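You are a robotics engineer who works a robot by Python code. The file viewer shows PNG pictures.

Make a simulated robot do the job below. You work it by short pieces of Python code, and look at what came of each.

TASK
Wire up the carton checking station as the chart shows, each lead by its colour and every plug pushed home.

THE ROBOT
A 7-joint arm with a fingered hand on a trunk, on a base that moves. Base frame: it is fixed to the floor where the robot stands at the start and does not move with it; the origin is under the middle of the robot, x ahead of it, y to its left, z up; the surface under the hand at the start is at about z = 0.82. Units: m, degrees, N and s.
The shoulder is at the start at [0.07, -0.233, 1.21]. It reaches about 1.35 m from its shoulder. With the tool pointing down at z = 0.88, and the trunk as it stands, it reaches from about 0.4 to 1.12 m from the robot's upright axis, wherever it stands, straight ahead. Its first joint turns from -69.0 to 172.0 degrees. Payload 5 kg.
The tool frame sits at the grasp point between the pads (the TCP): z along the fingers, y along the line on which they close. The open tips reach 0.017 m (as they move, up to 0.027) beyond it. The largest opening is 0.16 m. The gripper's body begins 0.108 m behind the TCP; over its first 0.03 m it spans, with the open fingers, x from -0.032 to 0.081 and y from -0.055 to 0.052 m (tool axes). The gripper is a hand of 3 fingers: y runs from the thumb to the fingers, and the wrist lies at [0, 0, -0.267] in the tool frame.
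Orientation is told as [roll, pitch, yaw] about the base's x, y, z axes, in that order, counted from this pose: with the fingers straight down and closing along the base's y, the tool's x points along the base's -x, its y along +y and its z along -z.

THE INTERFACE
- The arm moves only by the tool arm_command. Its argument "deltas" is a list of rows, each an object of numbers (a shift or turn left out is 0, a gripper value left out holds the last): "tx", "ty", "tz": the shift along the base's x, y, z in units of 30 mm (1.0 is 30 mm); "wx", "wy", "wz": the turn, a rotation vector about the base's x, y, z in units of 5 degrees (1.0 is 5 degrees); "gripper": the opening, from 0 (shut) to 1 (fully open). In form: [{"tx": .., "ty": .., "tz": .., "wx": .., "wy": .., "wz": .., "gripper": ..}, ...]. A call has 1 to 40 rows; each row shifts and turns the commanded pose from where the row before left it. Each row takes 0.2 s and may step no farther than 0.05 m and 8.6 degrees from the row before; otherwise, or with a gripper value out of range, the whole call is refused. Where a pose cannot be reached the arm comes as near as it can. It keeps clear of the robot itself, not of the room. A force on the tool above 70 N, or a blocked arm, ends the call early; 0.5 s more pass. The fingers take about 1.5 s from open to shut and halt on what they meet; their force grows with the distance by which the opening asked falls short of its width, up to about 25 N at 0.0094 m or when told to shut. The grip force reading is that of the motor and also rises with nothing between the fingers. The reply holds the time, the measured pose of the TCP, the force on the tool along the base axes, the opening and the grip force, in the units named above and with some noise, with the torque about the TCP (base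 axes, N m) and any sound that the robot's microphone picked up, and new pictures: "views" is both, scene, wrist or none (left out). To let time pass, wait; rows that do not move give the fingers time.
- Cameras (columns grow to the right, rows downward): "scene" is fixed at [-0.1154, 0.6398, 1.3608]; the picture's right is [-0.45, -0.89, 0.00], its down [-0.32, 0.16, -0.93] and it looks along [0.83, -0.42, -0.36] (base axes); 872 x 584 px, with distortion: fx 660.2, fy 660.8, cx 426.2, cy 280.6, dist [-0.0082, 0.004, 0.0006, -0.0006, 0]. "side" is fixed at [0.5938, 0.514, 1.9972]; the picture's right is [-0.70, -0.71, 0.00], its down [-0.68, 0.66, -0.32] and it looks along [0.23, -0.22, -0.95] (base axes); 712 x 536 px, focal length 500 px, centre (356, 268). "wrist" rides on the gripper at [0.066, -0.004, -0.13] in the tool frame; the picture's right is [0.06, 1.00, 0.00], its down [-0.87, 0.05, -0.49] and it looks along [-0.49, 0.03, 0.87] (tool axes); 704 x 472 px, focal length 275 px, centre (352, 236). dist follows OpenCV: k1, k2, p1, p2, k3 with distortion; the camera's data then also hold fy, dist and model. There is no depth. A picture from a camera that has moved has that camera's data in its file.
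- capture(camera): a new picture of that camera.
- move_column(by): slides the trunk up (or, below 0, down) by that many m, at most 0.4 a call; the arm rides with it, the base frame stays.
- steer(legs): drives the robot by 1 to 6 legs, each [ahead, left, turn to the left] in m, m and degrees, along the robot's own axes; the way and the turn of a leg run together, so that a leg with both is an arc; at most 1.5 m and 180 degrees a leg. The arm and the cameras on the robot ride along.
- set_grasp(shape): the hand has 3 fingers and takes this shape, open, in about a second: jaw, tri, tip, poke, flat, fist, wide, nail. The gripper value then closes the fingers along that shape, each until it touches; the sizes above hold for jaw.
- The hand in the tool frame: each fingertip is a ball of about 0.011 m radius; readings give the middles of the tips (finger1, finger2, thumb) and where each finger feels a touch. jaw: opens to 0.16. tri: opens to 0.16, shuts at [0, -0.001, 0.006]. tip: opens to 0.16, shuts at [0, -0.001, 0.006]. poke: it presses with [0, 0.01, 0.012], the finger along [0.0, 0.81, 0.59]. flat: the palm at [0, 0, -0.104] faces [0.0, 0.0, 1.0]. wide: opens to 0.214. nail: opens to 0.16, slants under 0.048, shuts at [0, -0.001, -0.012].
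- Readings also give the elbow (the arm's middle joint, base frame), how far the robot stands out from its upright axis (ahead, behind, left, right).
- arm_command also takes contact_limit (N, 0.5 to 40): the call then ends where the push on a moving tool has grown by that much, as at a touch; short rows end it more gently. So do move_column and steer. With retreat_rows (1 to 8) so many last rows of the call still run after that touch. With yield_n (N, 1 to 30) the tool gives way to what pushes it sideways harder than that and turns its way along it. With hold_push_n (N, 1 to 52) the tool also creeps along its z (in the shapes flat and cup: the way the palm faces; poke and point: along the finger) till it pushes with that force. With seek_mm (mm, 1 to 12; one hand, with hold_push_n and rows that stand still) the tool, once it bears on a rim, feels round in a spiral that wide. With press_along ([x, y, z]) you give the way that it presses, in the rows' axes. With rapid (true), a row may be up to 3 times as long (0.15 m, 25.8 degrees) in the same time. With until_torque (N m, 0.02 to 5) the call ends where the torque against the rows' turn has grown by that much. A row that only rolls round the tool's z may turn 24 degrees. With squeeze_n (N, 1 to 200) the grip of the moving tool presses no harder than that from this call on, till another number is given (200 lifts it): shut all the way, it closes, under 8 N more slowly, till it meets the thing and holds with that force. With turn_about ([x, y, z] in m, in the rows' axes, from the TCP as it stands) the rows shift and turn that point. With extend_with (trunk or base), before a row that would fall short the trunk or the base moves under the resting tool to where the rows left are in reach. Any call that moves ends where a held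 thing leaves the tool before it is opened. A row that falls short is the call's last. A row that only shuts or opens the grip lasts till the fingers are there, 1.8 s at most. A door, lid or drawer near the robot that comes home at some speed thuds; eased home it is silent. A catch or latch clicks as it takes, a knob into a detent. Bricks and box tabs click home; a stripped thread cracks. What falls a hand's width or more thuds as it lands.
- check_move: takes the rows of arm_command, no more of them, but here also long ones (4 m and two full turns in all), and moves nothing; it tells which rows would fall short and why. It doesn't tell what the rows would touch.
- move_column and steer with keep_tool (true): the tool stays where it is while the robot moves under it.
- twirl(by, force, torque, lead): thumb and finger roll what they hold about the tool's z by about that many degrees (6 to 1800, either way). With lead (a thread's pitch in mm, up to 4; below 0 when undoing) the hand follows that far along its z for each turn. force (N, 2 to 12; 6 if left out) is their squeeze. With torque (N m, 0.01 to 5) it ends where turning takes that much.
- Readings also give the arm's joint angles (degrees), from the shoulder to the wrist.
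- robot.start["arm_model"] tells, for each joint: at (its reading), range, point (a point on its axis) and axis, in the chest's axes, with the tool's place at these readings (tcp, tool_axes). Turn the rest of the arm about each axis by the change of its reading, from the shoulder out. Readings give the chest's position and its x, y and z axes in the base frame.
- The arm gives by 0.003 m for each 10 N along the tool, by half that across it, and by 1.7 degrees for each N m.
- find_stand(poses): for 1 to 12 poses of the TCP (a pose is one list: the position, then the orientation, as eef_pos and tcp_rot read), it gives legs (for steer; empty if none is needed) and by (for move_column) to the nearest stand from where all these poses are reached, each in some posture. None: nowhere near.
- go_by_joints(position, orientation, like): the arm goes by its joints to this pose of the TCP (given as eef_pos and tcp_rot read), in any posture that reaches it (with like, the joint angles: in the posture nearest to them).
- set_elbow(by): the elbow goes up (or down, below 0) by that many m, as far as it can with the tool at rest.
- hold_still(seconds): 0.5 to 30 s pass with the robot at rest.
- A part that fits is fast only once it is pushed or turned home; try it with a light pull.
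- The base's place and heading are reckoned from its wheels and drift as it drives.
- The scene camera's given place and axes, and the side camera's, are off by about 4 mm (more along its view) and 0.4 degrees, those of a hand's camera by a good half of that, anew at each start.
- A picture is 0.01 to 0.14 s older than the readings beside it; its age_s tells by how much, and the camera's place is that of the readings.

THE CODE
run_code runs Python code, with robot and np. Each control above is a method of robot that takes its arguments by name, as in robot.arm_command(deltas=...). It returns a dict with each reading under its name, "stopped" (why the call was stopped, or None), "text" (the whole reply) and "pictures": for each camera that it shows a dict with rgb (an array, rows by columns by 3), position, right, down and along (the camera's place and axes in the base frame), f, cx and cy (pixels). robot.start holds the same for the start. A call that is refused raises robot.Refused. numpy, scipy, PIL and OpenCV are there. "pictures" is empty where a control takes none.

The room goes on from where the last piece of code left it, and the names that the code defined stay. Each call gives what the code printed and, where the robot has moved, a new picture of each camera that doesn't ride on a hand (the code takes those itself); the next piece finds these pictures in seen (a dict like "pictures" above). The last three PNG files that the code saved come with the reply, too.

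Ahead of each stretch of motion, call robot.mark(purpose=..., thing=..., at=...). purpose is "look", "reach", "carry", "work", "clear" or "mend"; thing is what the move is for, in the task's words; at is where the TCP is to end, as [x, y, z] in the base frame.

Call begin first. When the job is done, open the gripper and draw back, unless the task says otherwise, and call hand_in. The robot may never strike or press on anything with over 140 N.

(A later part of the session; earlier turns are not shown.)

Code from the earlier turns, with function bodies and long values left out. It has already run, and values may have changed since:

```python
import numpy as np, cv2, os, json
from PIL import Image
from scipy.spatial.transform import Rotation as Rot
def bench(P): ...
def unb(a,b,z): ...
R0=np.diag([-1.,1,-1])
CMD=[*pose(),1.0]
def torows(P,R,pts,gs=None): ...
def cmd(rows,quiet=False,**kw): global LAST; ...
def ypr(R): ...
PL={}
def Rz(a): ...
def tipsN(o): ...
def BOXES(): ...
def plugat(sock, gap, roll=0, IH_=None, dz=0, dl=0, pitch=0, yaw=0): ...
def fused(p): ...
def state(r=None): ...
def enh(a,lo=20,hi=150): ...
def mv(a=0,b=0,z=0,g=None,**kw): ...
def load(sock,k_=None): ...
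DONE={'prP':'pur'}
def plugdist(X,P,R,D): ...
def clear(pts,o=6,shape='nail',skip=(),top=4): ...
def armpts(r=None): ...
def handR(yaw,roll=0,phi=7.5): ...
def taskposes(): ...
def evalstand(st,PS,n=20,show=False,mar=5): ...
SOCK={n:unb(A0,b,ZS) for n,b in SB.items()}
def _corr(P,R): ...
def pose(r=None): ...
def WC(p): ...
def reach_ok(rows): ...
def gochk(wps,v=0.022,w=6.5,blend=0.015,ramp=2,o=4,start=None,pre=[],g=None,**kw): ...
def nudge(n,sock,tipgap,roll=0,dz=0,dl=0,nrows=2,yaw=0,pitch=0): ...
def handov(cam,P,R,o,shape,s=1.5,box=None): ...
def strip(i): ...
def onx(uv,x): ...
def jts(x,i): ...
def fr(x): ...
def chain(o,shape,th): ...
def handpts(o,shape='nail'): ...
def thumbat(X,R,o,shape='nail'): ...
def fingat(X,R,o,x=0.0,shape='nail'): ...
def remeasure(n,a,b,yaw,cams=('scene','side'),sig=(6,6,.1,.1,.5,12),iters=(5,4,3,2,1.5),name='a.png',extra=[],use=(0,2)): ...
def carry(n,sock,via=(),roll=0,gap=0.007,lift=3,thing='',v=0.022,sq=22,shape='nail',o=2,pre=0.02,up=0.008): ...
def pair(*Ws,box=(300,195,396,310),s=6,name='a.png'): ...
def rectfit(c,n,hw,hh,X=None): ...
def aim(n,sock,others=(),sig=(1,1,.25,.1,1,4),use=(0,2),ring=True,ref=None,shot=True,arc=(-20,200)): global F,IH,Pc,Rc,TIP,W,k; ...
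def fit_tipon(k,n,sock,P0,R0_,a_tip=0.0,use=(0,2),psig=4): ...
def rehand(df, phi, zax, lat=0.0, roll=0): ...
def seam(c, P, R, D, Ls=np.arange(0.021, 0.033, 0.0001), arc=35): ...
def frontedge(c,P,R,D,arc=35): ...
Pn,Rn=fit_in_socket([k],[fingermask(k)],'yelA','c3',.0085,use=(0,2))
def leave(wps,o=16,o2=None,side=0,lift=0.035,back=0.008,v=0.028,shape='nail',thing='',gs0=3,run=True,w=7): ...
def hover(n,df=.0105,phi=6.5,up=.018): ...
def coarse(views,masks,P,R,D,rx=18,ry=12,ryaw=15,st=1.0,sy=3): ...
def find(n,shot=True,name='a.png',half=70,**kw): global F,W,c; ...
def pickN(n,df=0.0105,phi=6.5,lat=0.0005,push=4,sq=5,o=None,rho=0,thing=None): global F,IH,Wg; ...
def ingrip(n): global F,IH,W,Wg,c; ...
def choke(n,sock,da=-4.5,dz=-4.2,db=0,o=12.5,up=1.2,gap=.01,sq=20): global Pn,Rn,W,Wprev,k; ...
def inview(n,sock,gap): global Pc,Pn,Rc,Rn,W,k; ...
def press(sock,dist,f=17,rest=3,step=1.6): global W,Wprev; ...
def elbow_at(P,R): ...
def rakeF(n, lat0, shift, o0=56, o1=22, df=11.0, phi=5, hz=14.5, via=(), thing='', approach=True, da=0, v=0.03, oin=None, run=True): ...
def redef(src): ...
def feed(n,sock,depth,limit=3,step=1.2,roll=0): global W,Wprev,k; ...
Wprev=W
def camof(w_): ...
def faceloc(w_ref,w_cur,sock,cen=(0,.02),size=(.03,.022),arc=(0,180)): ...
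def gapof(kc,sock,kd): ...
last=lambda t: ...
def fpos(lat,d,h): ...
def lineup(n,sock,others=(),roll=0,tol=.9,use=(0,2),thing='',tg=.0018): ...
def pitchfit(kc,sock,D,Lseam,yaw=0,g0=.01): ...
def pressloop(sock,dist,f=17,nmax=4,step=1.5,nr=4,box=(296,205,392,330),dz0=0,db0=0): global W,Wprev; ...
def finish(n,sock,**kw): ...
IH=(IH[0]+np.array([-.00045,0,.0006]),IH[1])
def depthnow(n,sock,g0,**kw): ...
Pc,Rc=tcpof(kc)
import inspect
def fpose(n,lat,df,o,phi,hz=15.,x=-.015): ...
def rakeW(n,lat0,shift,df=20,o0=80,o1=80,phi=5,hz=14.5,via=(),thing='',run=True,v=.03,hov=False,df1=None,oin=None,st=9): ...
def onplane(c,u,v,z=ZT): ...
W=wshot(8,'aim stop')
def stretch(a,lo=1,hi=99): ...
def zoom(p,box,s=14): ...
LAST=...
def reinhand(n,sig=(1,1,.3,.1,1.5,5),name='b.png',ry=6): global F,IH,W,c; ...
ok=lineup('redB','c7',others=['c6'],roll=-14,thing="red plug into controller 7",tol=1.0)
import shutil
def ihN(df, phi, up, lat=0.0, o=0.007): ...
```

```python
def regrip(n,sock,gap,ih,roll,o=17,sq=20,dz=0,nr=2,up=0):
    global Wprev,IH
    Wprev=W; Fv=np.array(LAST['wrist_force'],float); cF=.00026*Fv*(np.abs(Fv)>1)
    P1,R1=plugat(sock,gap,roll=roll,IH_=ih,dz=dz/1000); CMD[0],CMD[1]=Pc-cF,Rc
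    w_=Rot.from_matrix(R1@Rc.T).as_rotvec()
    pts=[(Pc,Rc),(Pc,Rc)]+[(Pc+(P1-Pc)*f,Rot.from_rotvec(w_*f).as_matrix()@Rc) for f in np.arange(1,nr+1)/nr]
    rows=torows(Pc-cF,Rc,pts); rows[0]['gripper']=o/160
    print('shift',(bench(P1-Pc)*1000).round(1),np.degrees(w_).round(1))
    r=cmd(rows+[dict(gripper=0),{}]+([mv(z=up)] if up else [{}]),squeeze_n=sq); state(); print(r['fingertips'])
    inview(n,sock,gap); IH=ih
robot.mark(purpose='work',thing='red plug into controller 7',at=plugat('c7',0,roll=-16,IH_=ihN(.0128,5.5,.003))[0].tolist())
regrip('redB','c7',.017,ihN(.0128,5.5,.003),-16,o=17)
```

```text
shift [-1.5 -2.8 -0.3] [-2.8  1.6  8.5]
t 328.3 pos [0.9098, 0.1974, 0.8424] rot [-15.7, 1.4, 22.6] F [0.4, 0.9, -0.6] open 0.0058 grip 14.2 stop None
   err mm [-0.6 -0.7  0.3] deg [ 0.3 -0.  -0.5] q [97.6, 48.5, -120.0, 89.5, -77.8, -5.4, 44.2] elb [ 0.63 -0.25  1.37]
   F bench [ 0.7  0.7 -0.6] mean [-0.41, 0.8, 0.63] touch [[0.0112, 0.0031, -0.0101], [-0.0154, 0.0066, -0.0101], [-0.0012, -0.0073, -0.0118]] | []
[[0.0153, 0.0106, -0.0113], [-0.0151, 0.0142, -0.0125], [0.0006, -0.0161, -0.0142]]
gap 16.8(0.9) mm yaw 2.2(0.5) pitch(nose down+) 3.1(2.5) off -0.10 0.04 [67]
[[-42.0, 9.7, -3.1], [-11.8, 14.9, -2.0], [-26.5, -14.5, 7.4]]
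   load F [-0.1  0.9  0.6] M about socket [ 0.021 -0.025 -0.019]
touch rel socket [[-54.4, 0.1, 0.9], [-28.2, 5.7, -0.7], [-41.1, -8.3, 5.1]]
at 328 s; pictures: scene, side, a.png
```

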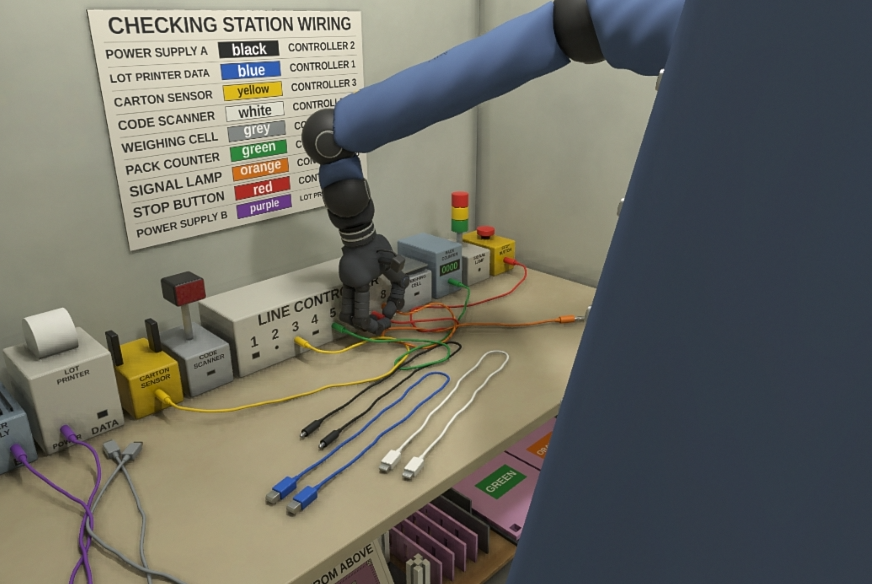

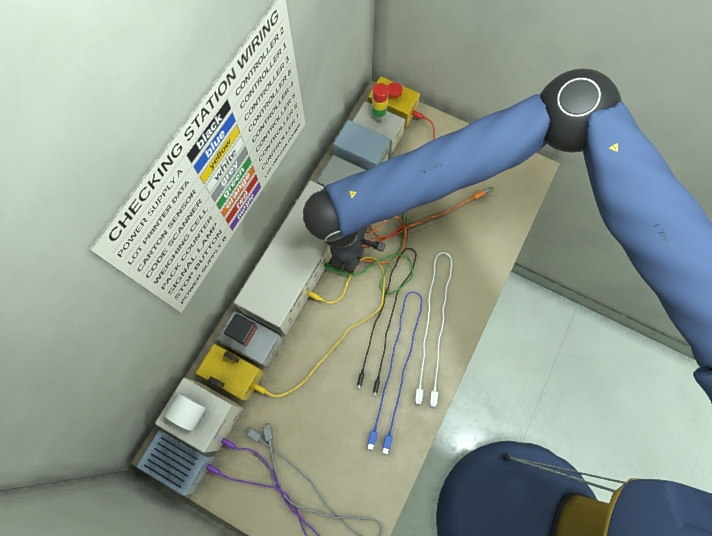

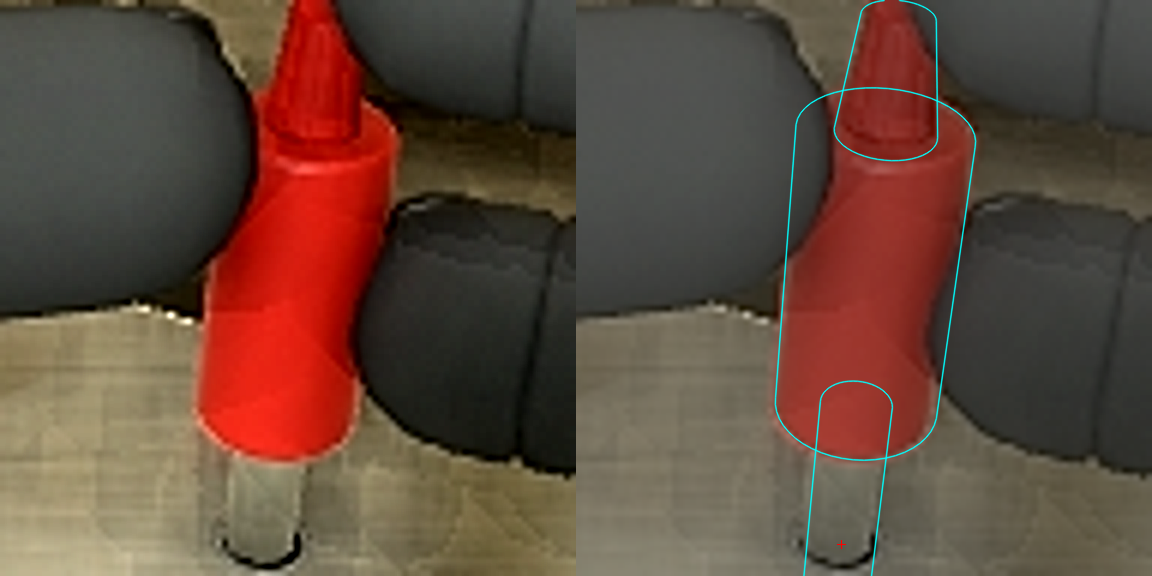

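```python
sn=pressloop('c7',17.5,f=17,nmax=3,step=2.2,nr=5,dz0=0.6,db0=.8)
print(sn); finish('redB','c7')
```

```text
0 moved [10.5  3.   1.9] F [-12.3  -0.4   1.1] 0.0041 19.9 None 
1 moved [15.5  1.6  0.5] F [-15.9  -0.1   3. ] 0.0041 20.2 None SNAP
   F bench [-15.9  -0.1   3. ] mean [-14.97, -4.68, 1.65] touch [[0.0119, 0.0044, -0.0096], [-0.0148, 0.0065, -0.0095], [-0.0009, -0.0075, -0.0113]] | ['heard: snap']
True
match 0.95 gap 0.2
at 331 s; pictures: scene, side, a.png
```

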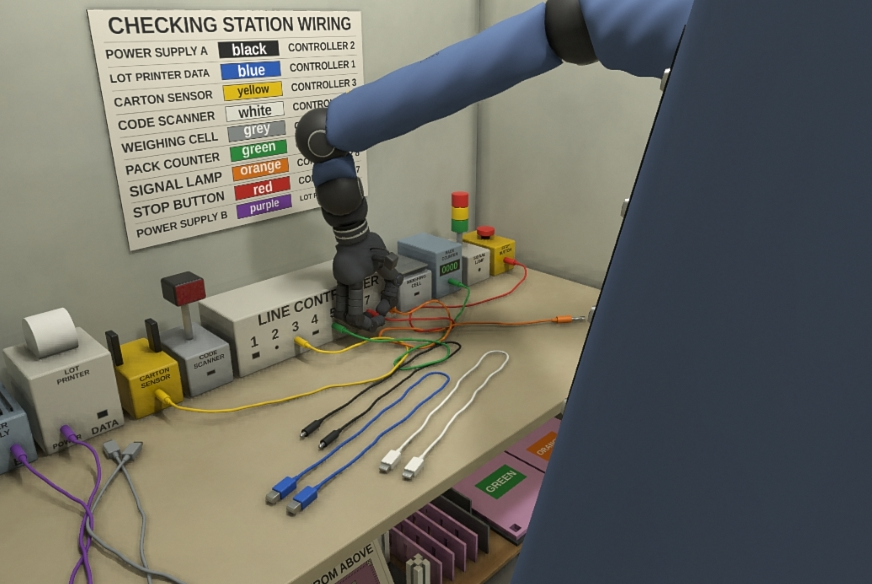

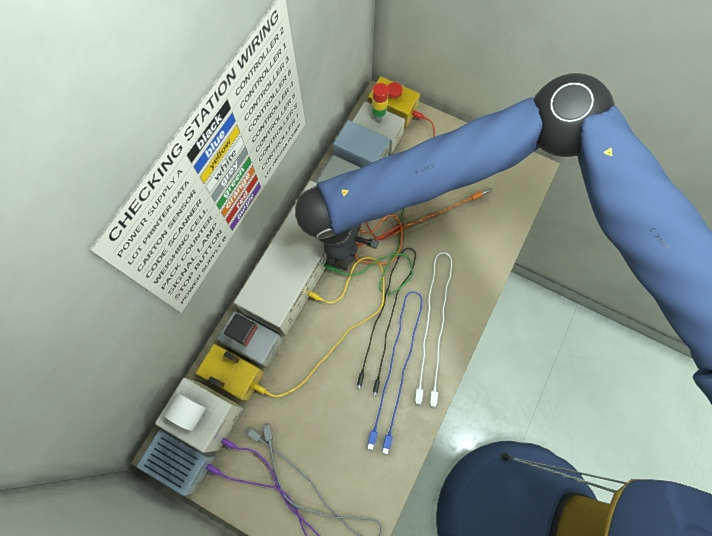

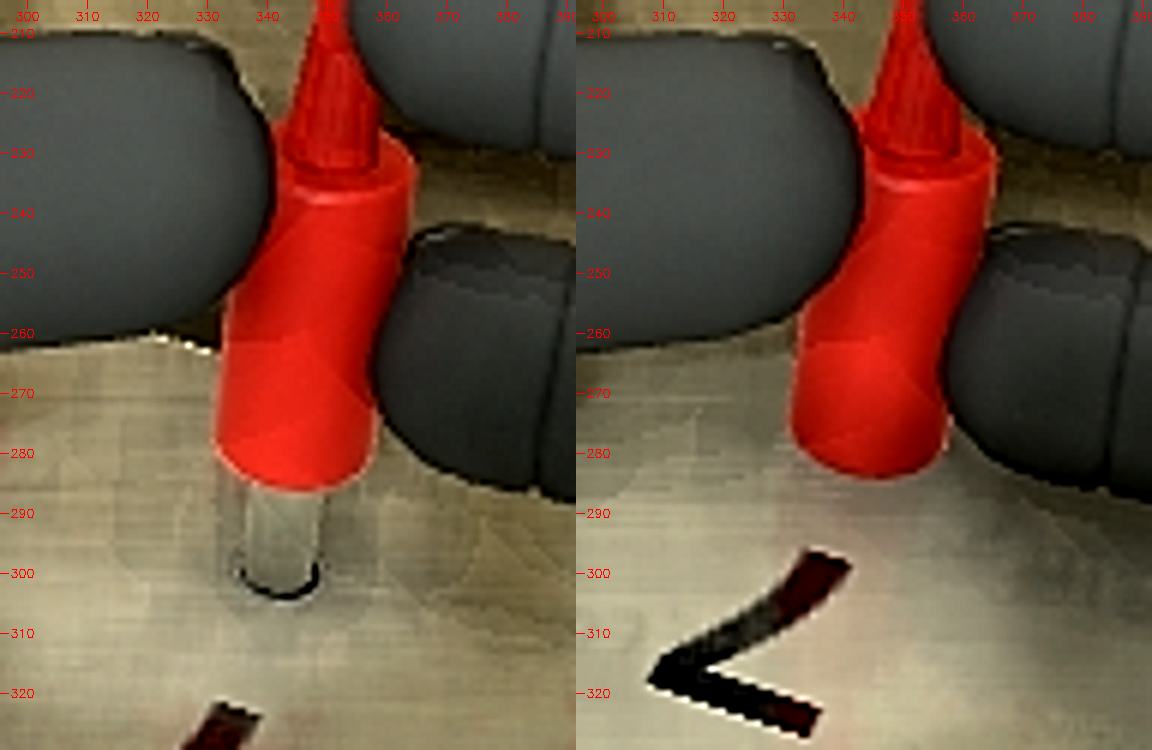

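```python
DONE['c7']='red'
a,b,_=bench(PL['oraA'][0]); remeasure('oraA',a+.004,b+.005,-131,sig=(5,4,.1,.1,.5,8),iters=(3,2,1.5))
for o in(14,17): print(o,clear([pose()],o=o))
Ph,Rh=hover('oraA',df=.012,phi=7.5)
wps=[(unb(.86,-.17,.895),handR(-30,-6,0)),(Ph+[0,0,.02],Rh),(Ph,Rh)]
leave(wps,o=16,o2=23,run=False)
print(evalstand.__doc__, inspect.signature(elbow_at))
```

```text
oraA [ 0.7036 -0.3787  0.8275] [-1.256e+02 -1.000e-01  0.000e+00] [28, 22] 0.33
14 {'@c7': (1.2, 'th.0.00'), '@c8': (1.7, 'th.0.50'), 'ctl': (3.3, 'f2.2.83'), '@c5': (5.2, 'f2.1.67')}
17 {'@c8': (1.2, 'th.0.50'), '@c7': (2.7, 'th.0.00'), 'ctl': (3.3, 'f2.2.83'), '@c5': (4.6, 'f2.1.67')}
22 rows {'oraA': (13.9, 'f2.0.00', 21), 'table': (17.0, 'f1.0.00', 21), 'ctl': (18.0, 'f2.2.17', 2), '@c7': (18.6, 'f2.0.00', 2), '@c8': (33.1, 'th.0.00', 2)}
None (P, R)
at 331 s; pictures: scene, side, a.png
```

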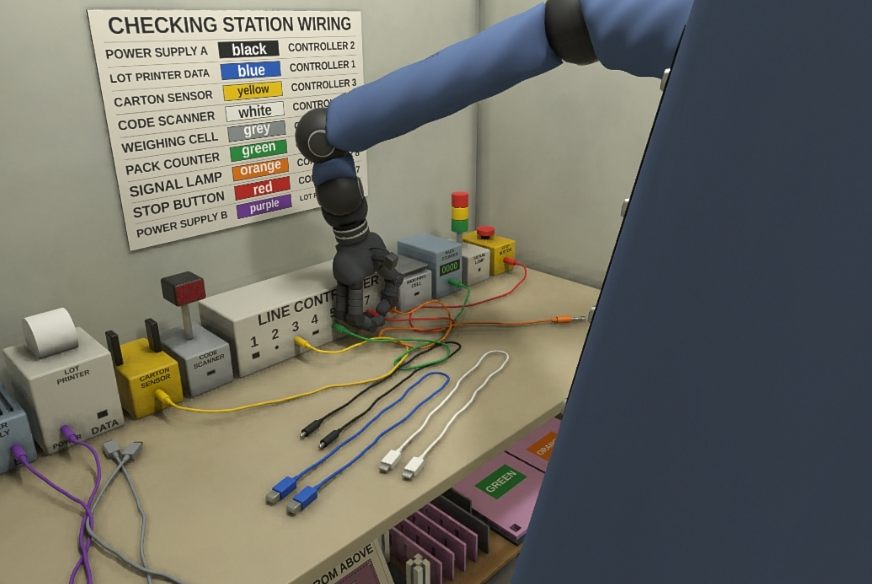

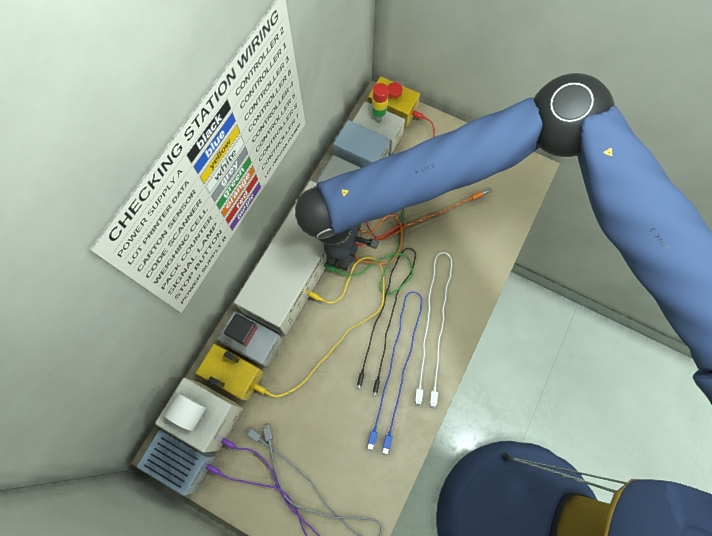

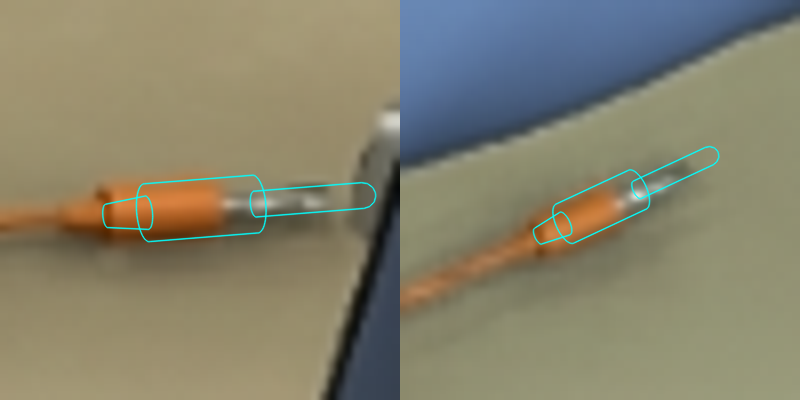

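```python
remeasure('oraA',.710,-.371,-130,sig=(3,3,.1,.1,.5,6),iters=(2,1.5,1.5),name='b.png')
Ph,Rh=hover('oraA',df=.012,phi=7.5)
try: print('elbow',elbow_at(Ph,Rh))
except Exception as e: print(e)
wps=[(unb(.86,-.17,.895),handR(-30,-6,0)),(Ph+[0,0,.02],Rh),(Ph,Rh)]
leave(wps,o=16,o2=23,thing="the orange lead's loose plug")
find('oraA',rx=12,ry=10,ryaw=15)
Image.fromarray(W['rgb']).resize((1408,944),Image.BICUBIC).save('w.png')
```

```text
oraA [ 0.7094 -0.3696  0.8275] [-127.5   -0.     0. ] [33, 23] 0.23
elbow (np.True_, array([  95.,   87., -112.,   99.,  -74.,   -3.,  140.]), array([ 0.332, -0.463,  1.318]), array([ 0.726, -0.353,  1.197]))
23 rows {'oraA': (13.8, 'f2.0.00', 22), 'table': (17.0, 'f1.0.00', 22), 'ctl': (17.6, 'f2.2.17', 2), '@c7': (18.5, 'f2.0.00', 2), '@c8': (32.7, 'th.0.00', 2)}
   F bench [-0.3 -0.9  0.3] mean None touch None | []
t 336.9 pos [0.8008, -0.1147, 0.8369] rot [-0.6, -0.4, -101.9] F [0.8, -0.7, 0.3] open 0.022 grip 0.1 stop None
   err mm [ 6.  -1.5  0.7] deg [-0.2  0.7  0.3] q [101.9, 86.6, -118.2, 98.6, -74.3, -2.0, 139.6] elb [ 0.34 -0.46  1.32]
oraA [ 0.706  -0.3702  0.8276] ypr [-126.5   -0.    -0. ] med 0.18 [163] tips [[-45.5, 24.0, 20.9], [-15.6, 27.1, 21.3], [-24.2, -18.7, 23.3]]
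at 337 s; pictures: scene, side, b.png, a.png, w.png
```

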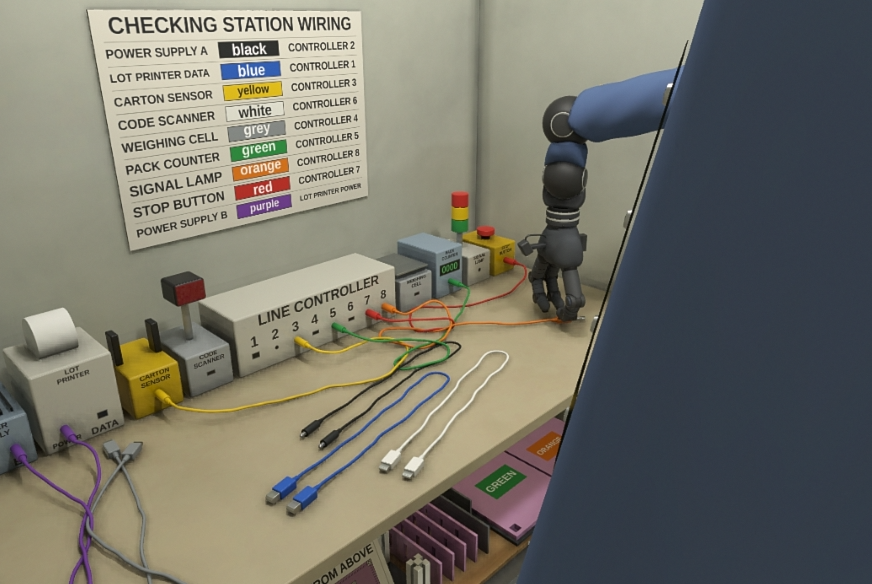

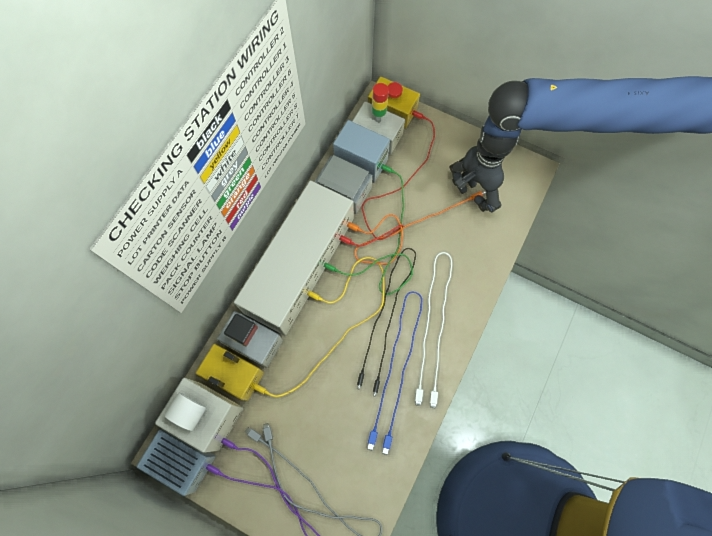

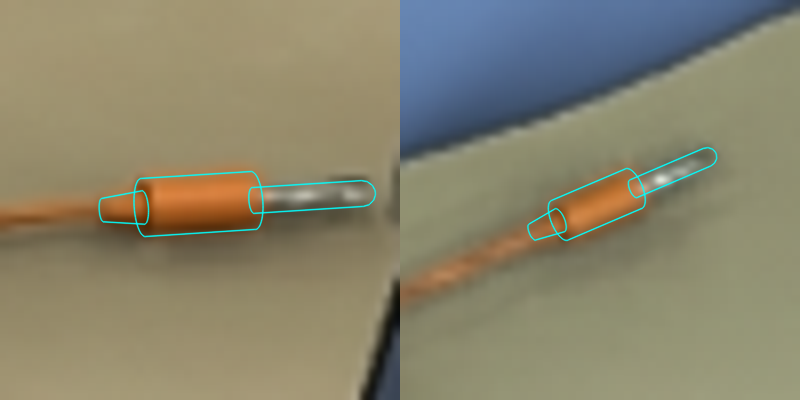

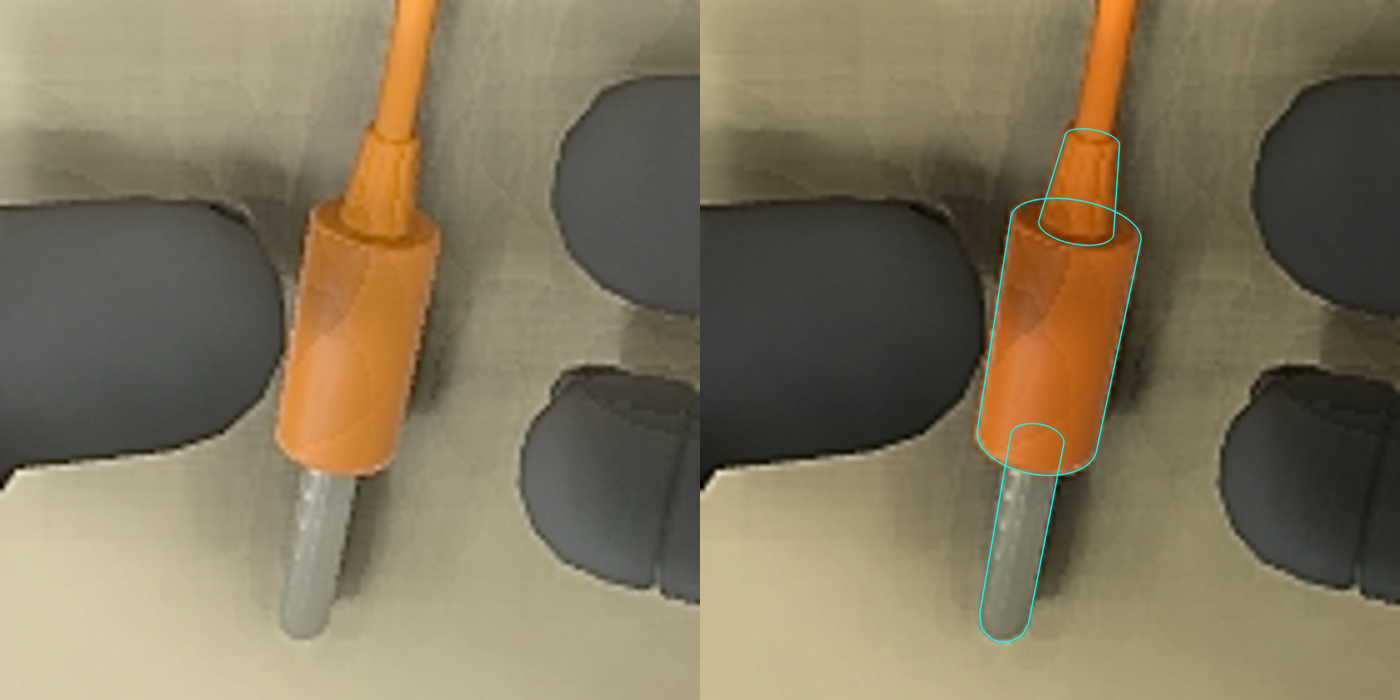

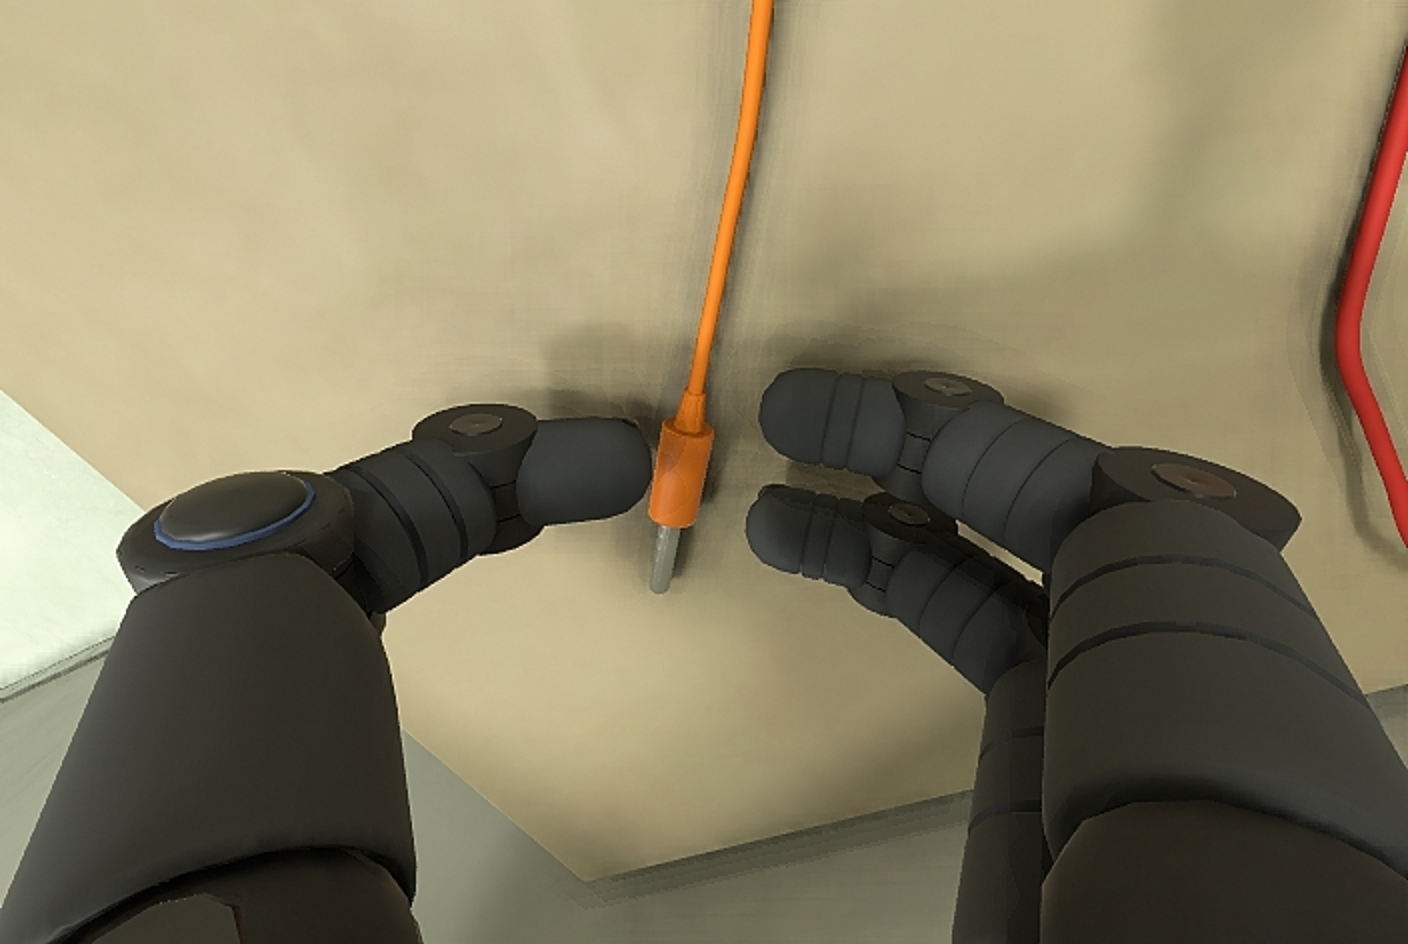

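```python
pickN('oraA',df=.0115,phi=8,lat=.0003,thing="the orange lead's plug for the signal lamp")
print(clear([plugat('lamp',0,roll=0)],o=8))
```

```text
down [0.7943, -0.1143, 0.8188] [-0.2, -0.4, 3.7] [None, [-0.0181, 0.0167, -0.001], [-0.0006, -0.0229, -0.0002]]
t 339.8 pos [0.7939, -0.113, 0.8188] rot [0.3, 0.2, -100.7] F [0.8, -0.5, 4.5] open 0.0086 grip 4.9 stop None
   err mm [ 0.1  3.  -0.4] deg [ 0.1 -0.3  0. ] q [100.2, 87.2, -118.6, 99.3, -71.2, -2.9, 138.4] elb [ 0.33 -0.46  1.32]
   F bench [ 0.6 -0.7  4.5] mean [0.12, -0.57, 4.32] touch [[0.0137, 0.0085, -0.003], [-0.0155, 0.0094, -0.0053], [-0.0018, -0.0118, -0.0074]] | []
oraA ypr [-125.3   -0.    -0. ] med 0.19 [143] tips [[-40.4, 11.4, 2.5], [-11.2, 15.7, 3.5], [-22.4, -17.9, 4.4]]
in hand [-24.2  -3.8  -8.9] [-6.8 -0.3 -0.2]
{'lamp': (0.8, 'f2.0.00'), 'count': (2.3, 'f2.2.50'), 'stop': (3.5, 'th.1.83'), 'table': (23.2, 'f2.0.00')}
at 340 s; pictures: scene, side, b.png
```

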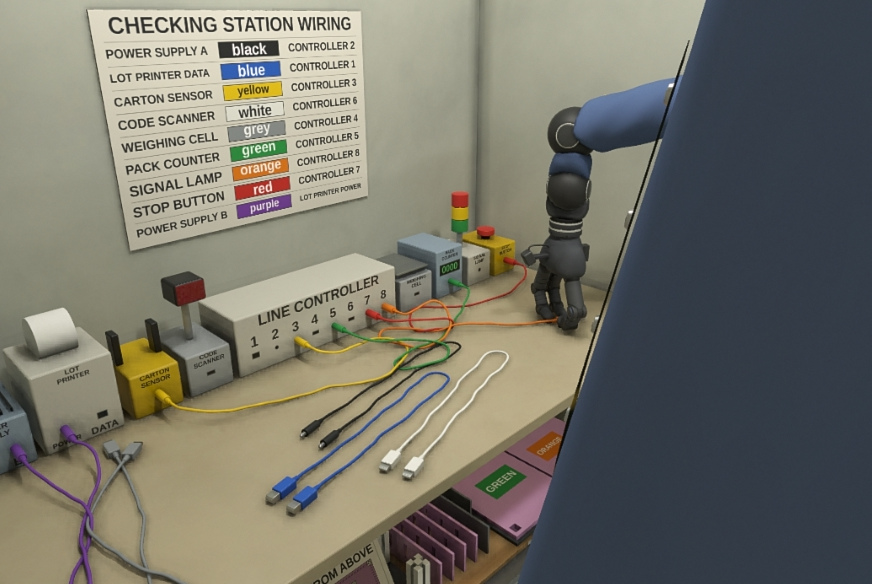

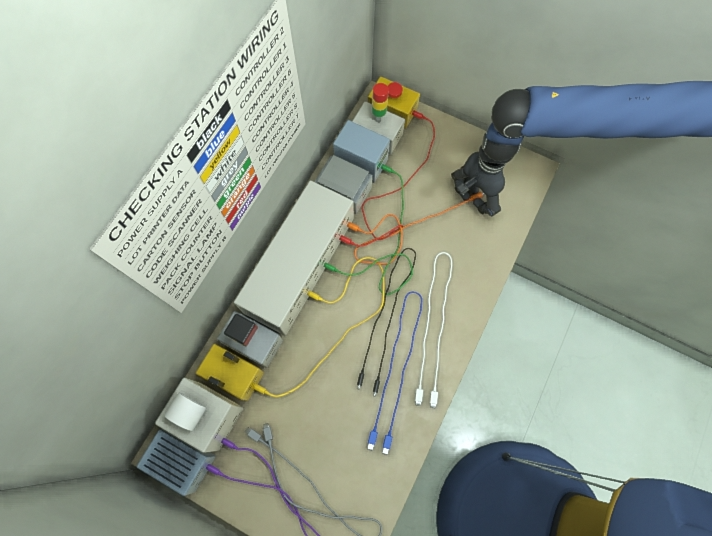

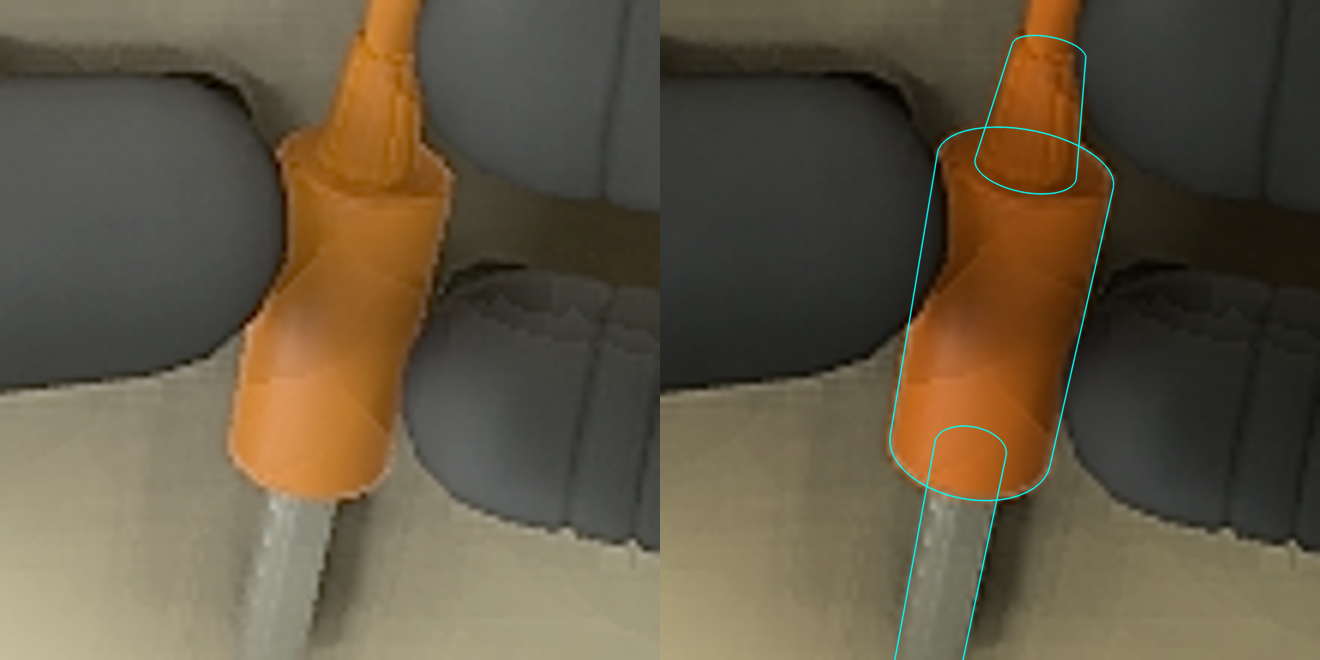

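```python
carry('oraA','lamp',via=[(unb(.80,-.385,.858),handR(-62,-2,6.8))],roll=-4,gap=.006,sq=7,thing="orange lead to the signal lamp")
aim('oraA','lamp')
for roll in(0,-4,-8): print(roll,clear([plugat('lamp',0,roll=roll)],o=6))
Image.fromarray(W['rgb']).resize((1408,944),Image.BICUBIC).save('w.png')
```

```text
23 rows {'@count': (35.7, 'f2.1.67'), 'lamp': (36.7, 'f2.0.00'), 'count': (37.4, 'f2.2.67'), 'stop': (39.9, 'th.2.00')} end {'table': (22.1, 'f2.0.00'), '@count': (35.7, 'f2.1.67'), 'lamp': (36.7, 'f2.0.00'), 'count': (37.4, 'f2.2.67')} home {'lamp': (0.4, 'f2.0.00'), 'count': (1.5, 'f2.2.67'), 'stop': (4.0, 'th.1.83'), 'table': (22.1, 'f2.0.00')}
lift 0.0073 5.3 [[0.013, 0.0035, -0.0089], [-0.0141, 0.004, -0.0104], [-0.0007, -0.0067, -0.0114]]
t 345.9 pos [0.9891, -0.1096, 0.8416] rot [-3.8, 0.7, 24.7] F [-0.2, 0.4, -0.4] open 0.0063 grip 7.1 stop None
   err mm [-1.6 -1.1 -1.1] deg [-0.1 -0.1  0.1] q [101.1, 67.0, -125.2, 69.6, -68.7, 8.4, 5.1] elb [ 0.5  -0.38  1.36]
   F bench [-0.1  0.4 -0.4] mean None touch [[0.0138, 0.0045, -0.0092], [-0.0141, 0.005, -0.0092], [-0.001, -0.0073, -0.0105]] | []
[[0.0155, 0.0131, -0.0121], [-0.0149, 0.0132, -0.0123], [-0.0006, -0.0159, -0.0128]]
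loc shift [ 0.5  -0.69  0.45] [ 0.01 -0.02 -0.04] {'lamp': [0.0, -0.0]}
in hand [-23.9  -3.5  -8.9] [-8.6 -0.6 -0.2] [0.22 0.1  0.23 0.1  0.95 0.37] tips [[-41.4, 10.6, 3.6], [-11.3, 15.2, 3.6], [-21.1, -15.7, 4.0]]
tip rel socket [-5.5 -3.8  0.7] ypr [-1.7 -0.5 -4.1]
0 {'lamp': (0.9, 'f2.0.00'), 'stop': (1.2, 'th.1.83'), 'count': (3.4, 'f2.2.50'), 'table': (23.2, 'f2.0.00')}
-4 {'lamp': (0.9, 'f2.0.00'), 'stop': (1.7, 'th.1.83'), 'count': (2.4, 'f2.2.67'), 'table': (22.1, 'f2.0.00')}
-8 {'lamp': (0.9, 'f2.0.00'), 'count': (1.7, 'f2.2.67'), 'stop': (2.6, 'th.1.67'), 'table': (21.0, 'f2.0.00')}
at 346 s; pictures: scene, side, a.png, w.png
```

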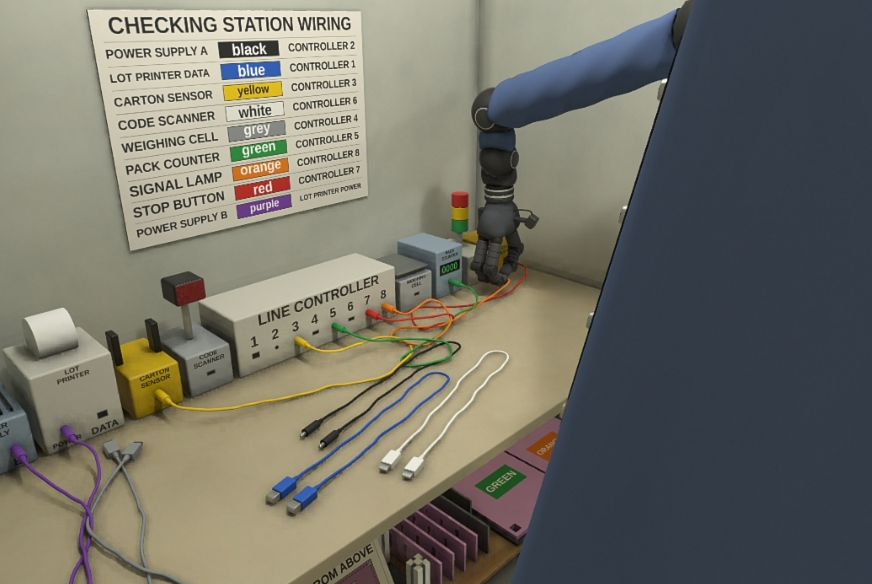

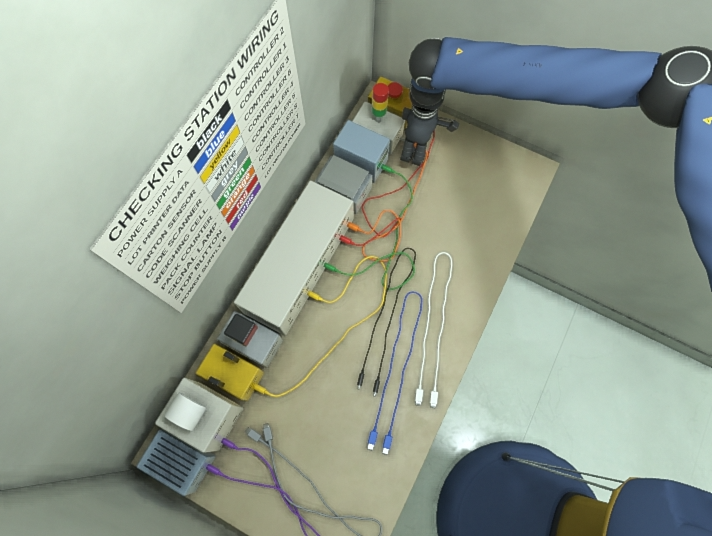

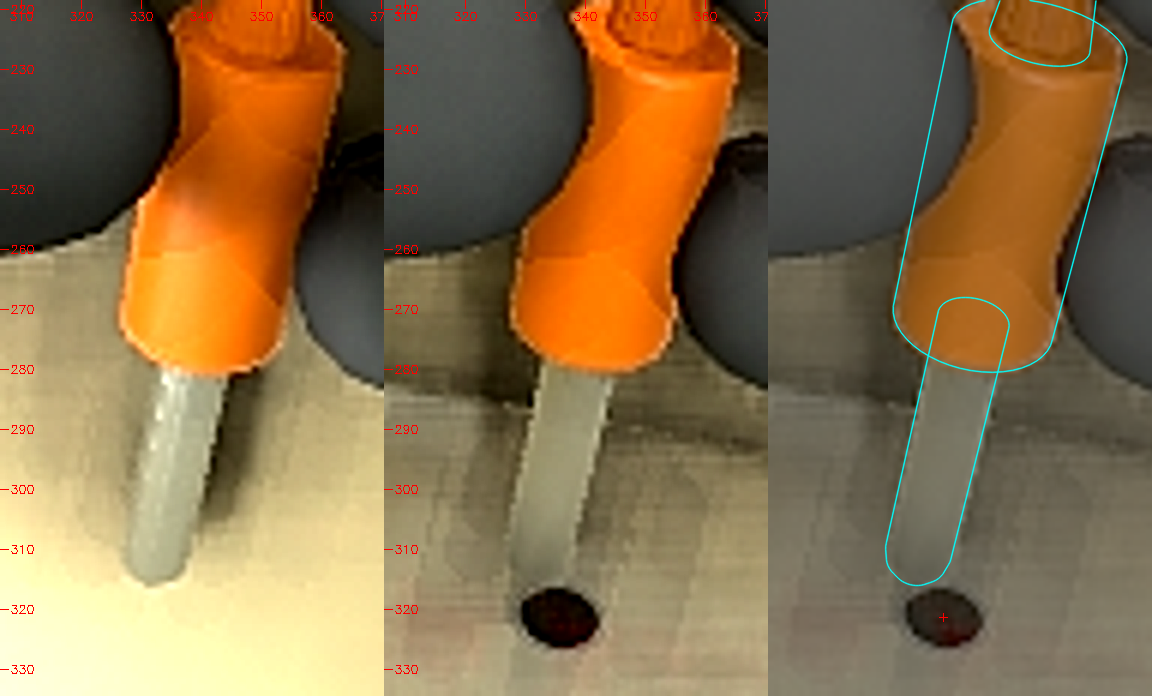

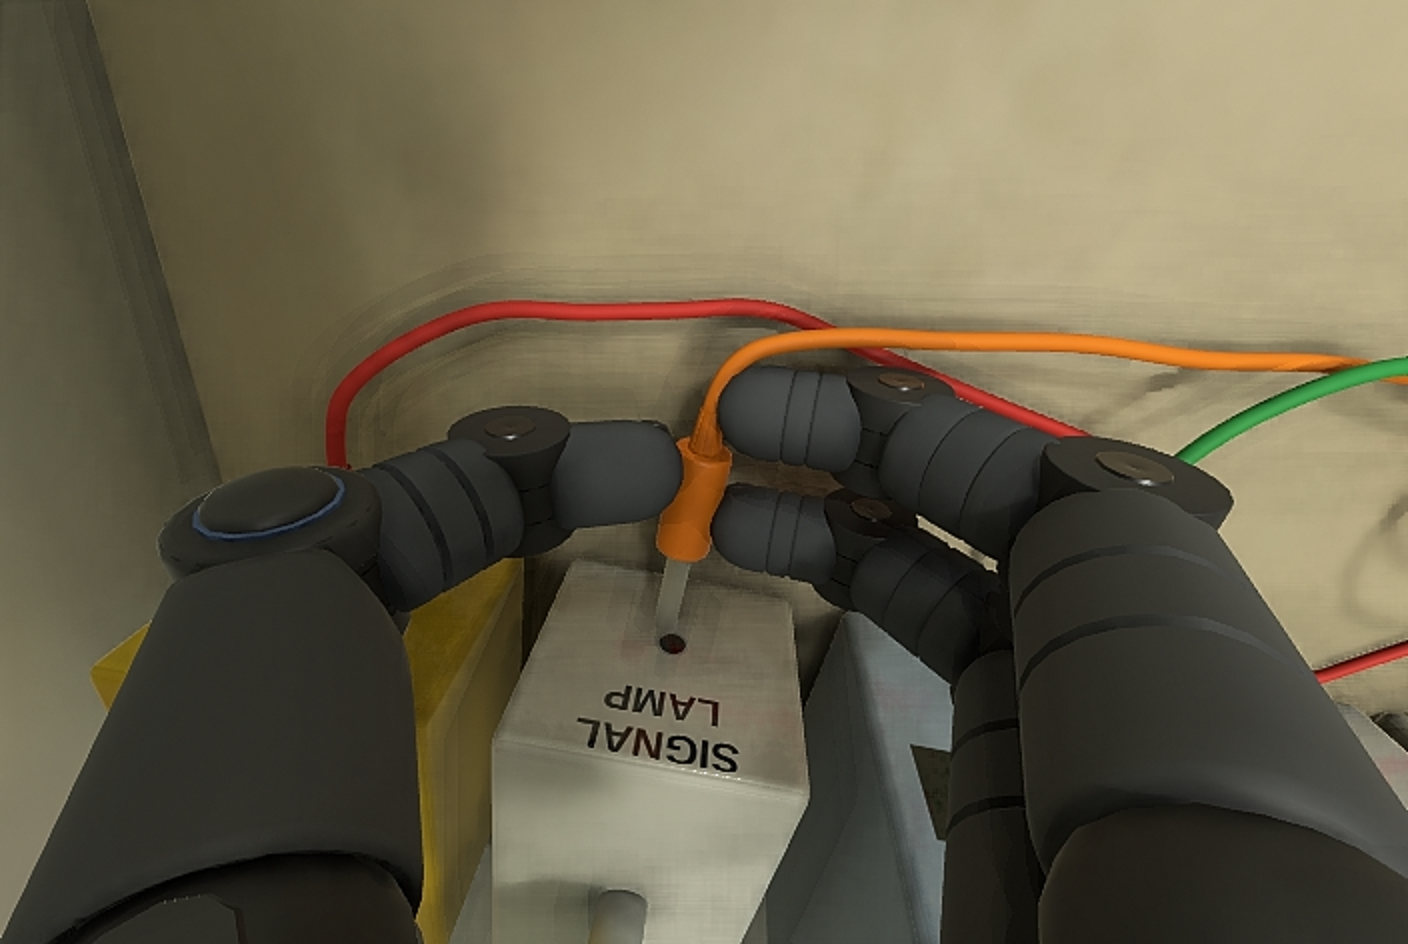

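```python
ok=lineup('oraA','lamp',roll=-4,thing="orange plug into the signal lamp",tol=1.1); print(ok)
shutil.copy('a.png','b.png')
if ok: feed('oraA','lamp',13,limit=3.5,step=2.0,roll=-4)
```

```text
F [-0.8  0.1 -0.3]
loc shift [ 0.74 -0.74  0.61] [ 0.02 -0.02 -0.04] {'lamp': [0.0, -0.0]}
in hand [-23.9  -3.5  -9. ] [-8.7 -0.9 -0.2] [0.2  0.1  0.22 0.1  0.94 0.33] tips [[-41.4, 10.5, 3.8], [-11.4, 15.2, 3.6], [-21.1, -15.8, 4.1]]
tip rel socket [-1.6  0.2 -1.3] ypr [-0.1 -0.3 -3.6]
F [-1.6  2.1 -0.1]
loc shift [ 1.67 -0.33  1.69] [ 0.02 -0.05 -0.01] {'lamp': [0.0, -0.0]}
in hand [-23.5  -3.5  -8.8] [-8.7 -1.2 -0.2] [0.2  0.1  0.22 0.1  0.95 0.37] tips [[-41.0, 10.5, 4.2], [-10.9, 15.2, 3.8], [-20.6, -15.7, 4.4]]
tip rel socket [-2.   0.3  0.5] ypr [ 0.  -0.3 -4. ]
CONTACT
False
at 347 s; pictures: scene, side, a.png, b.png
```

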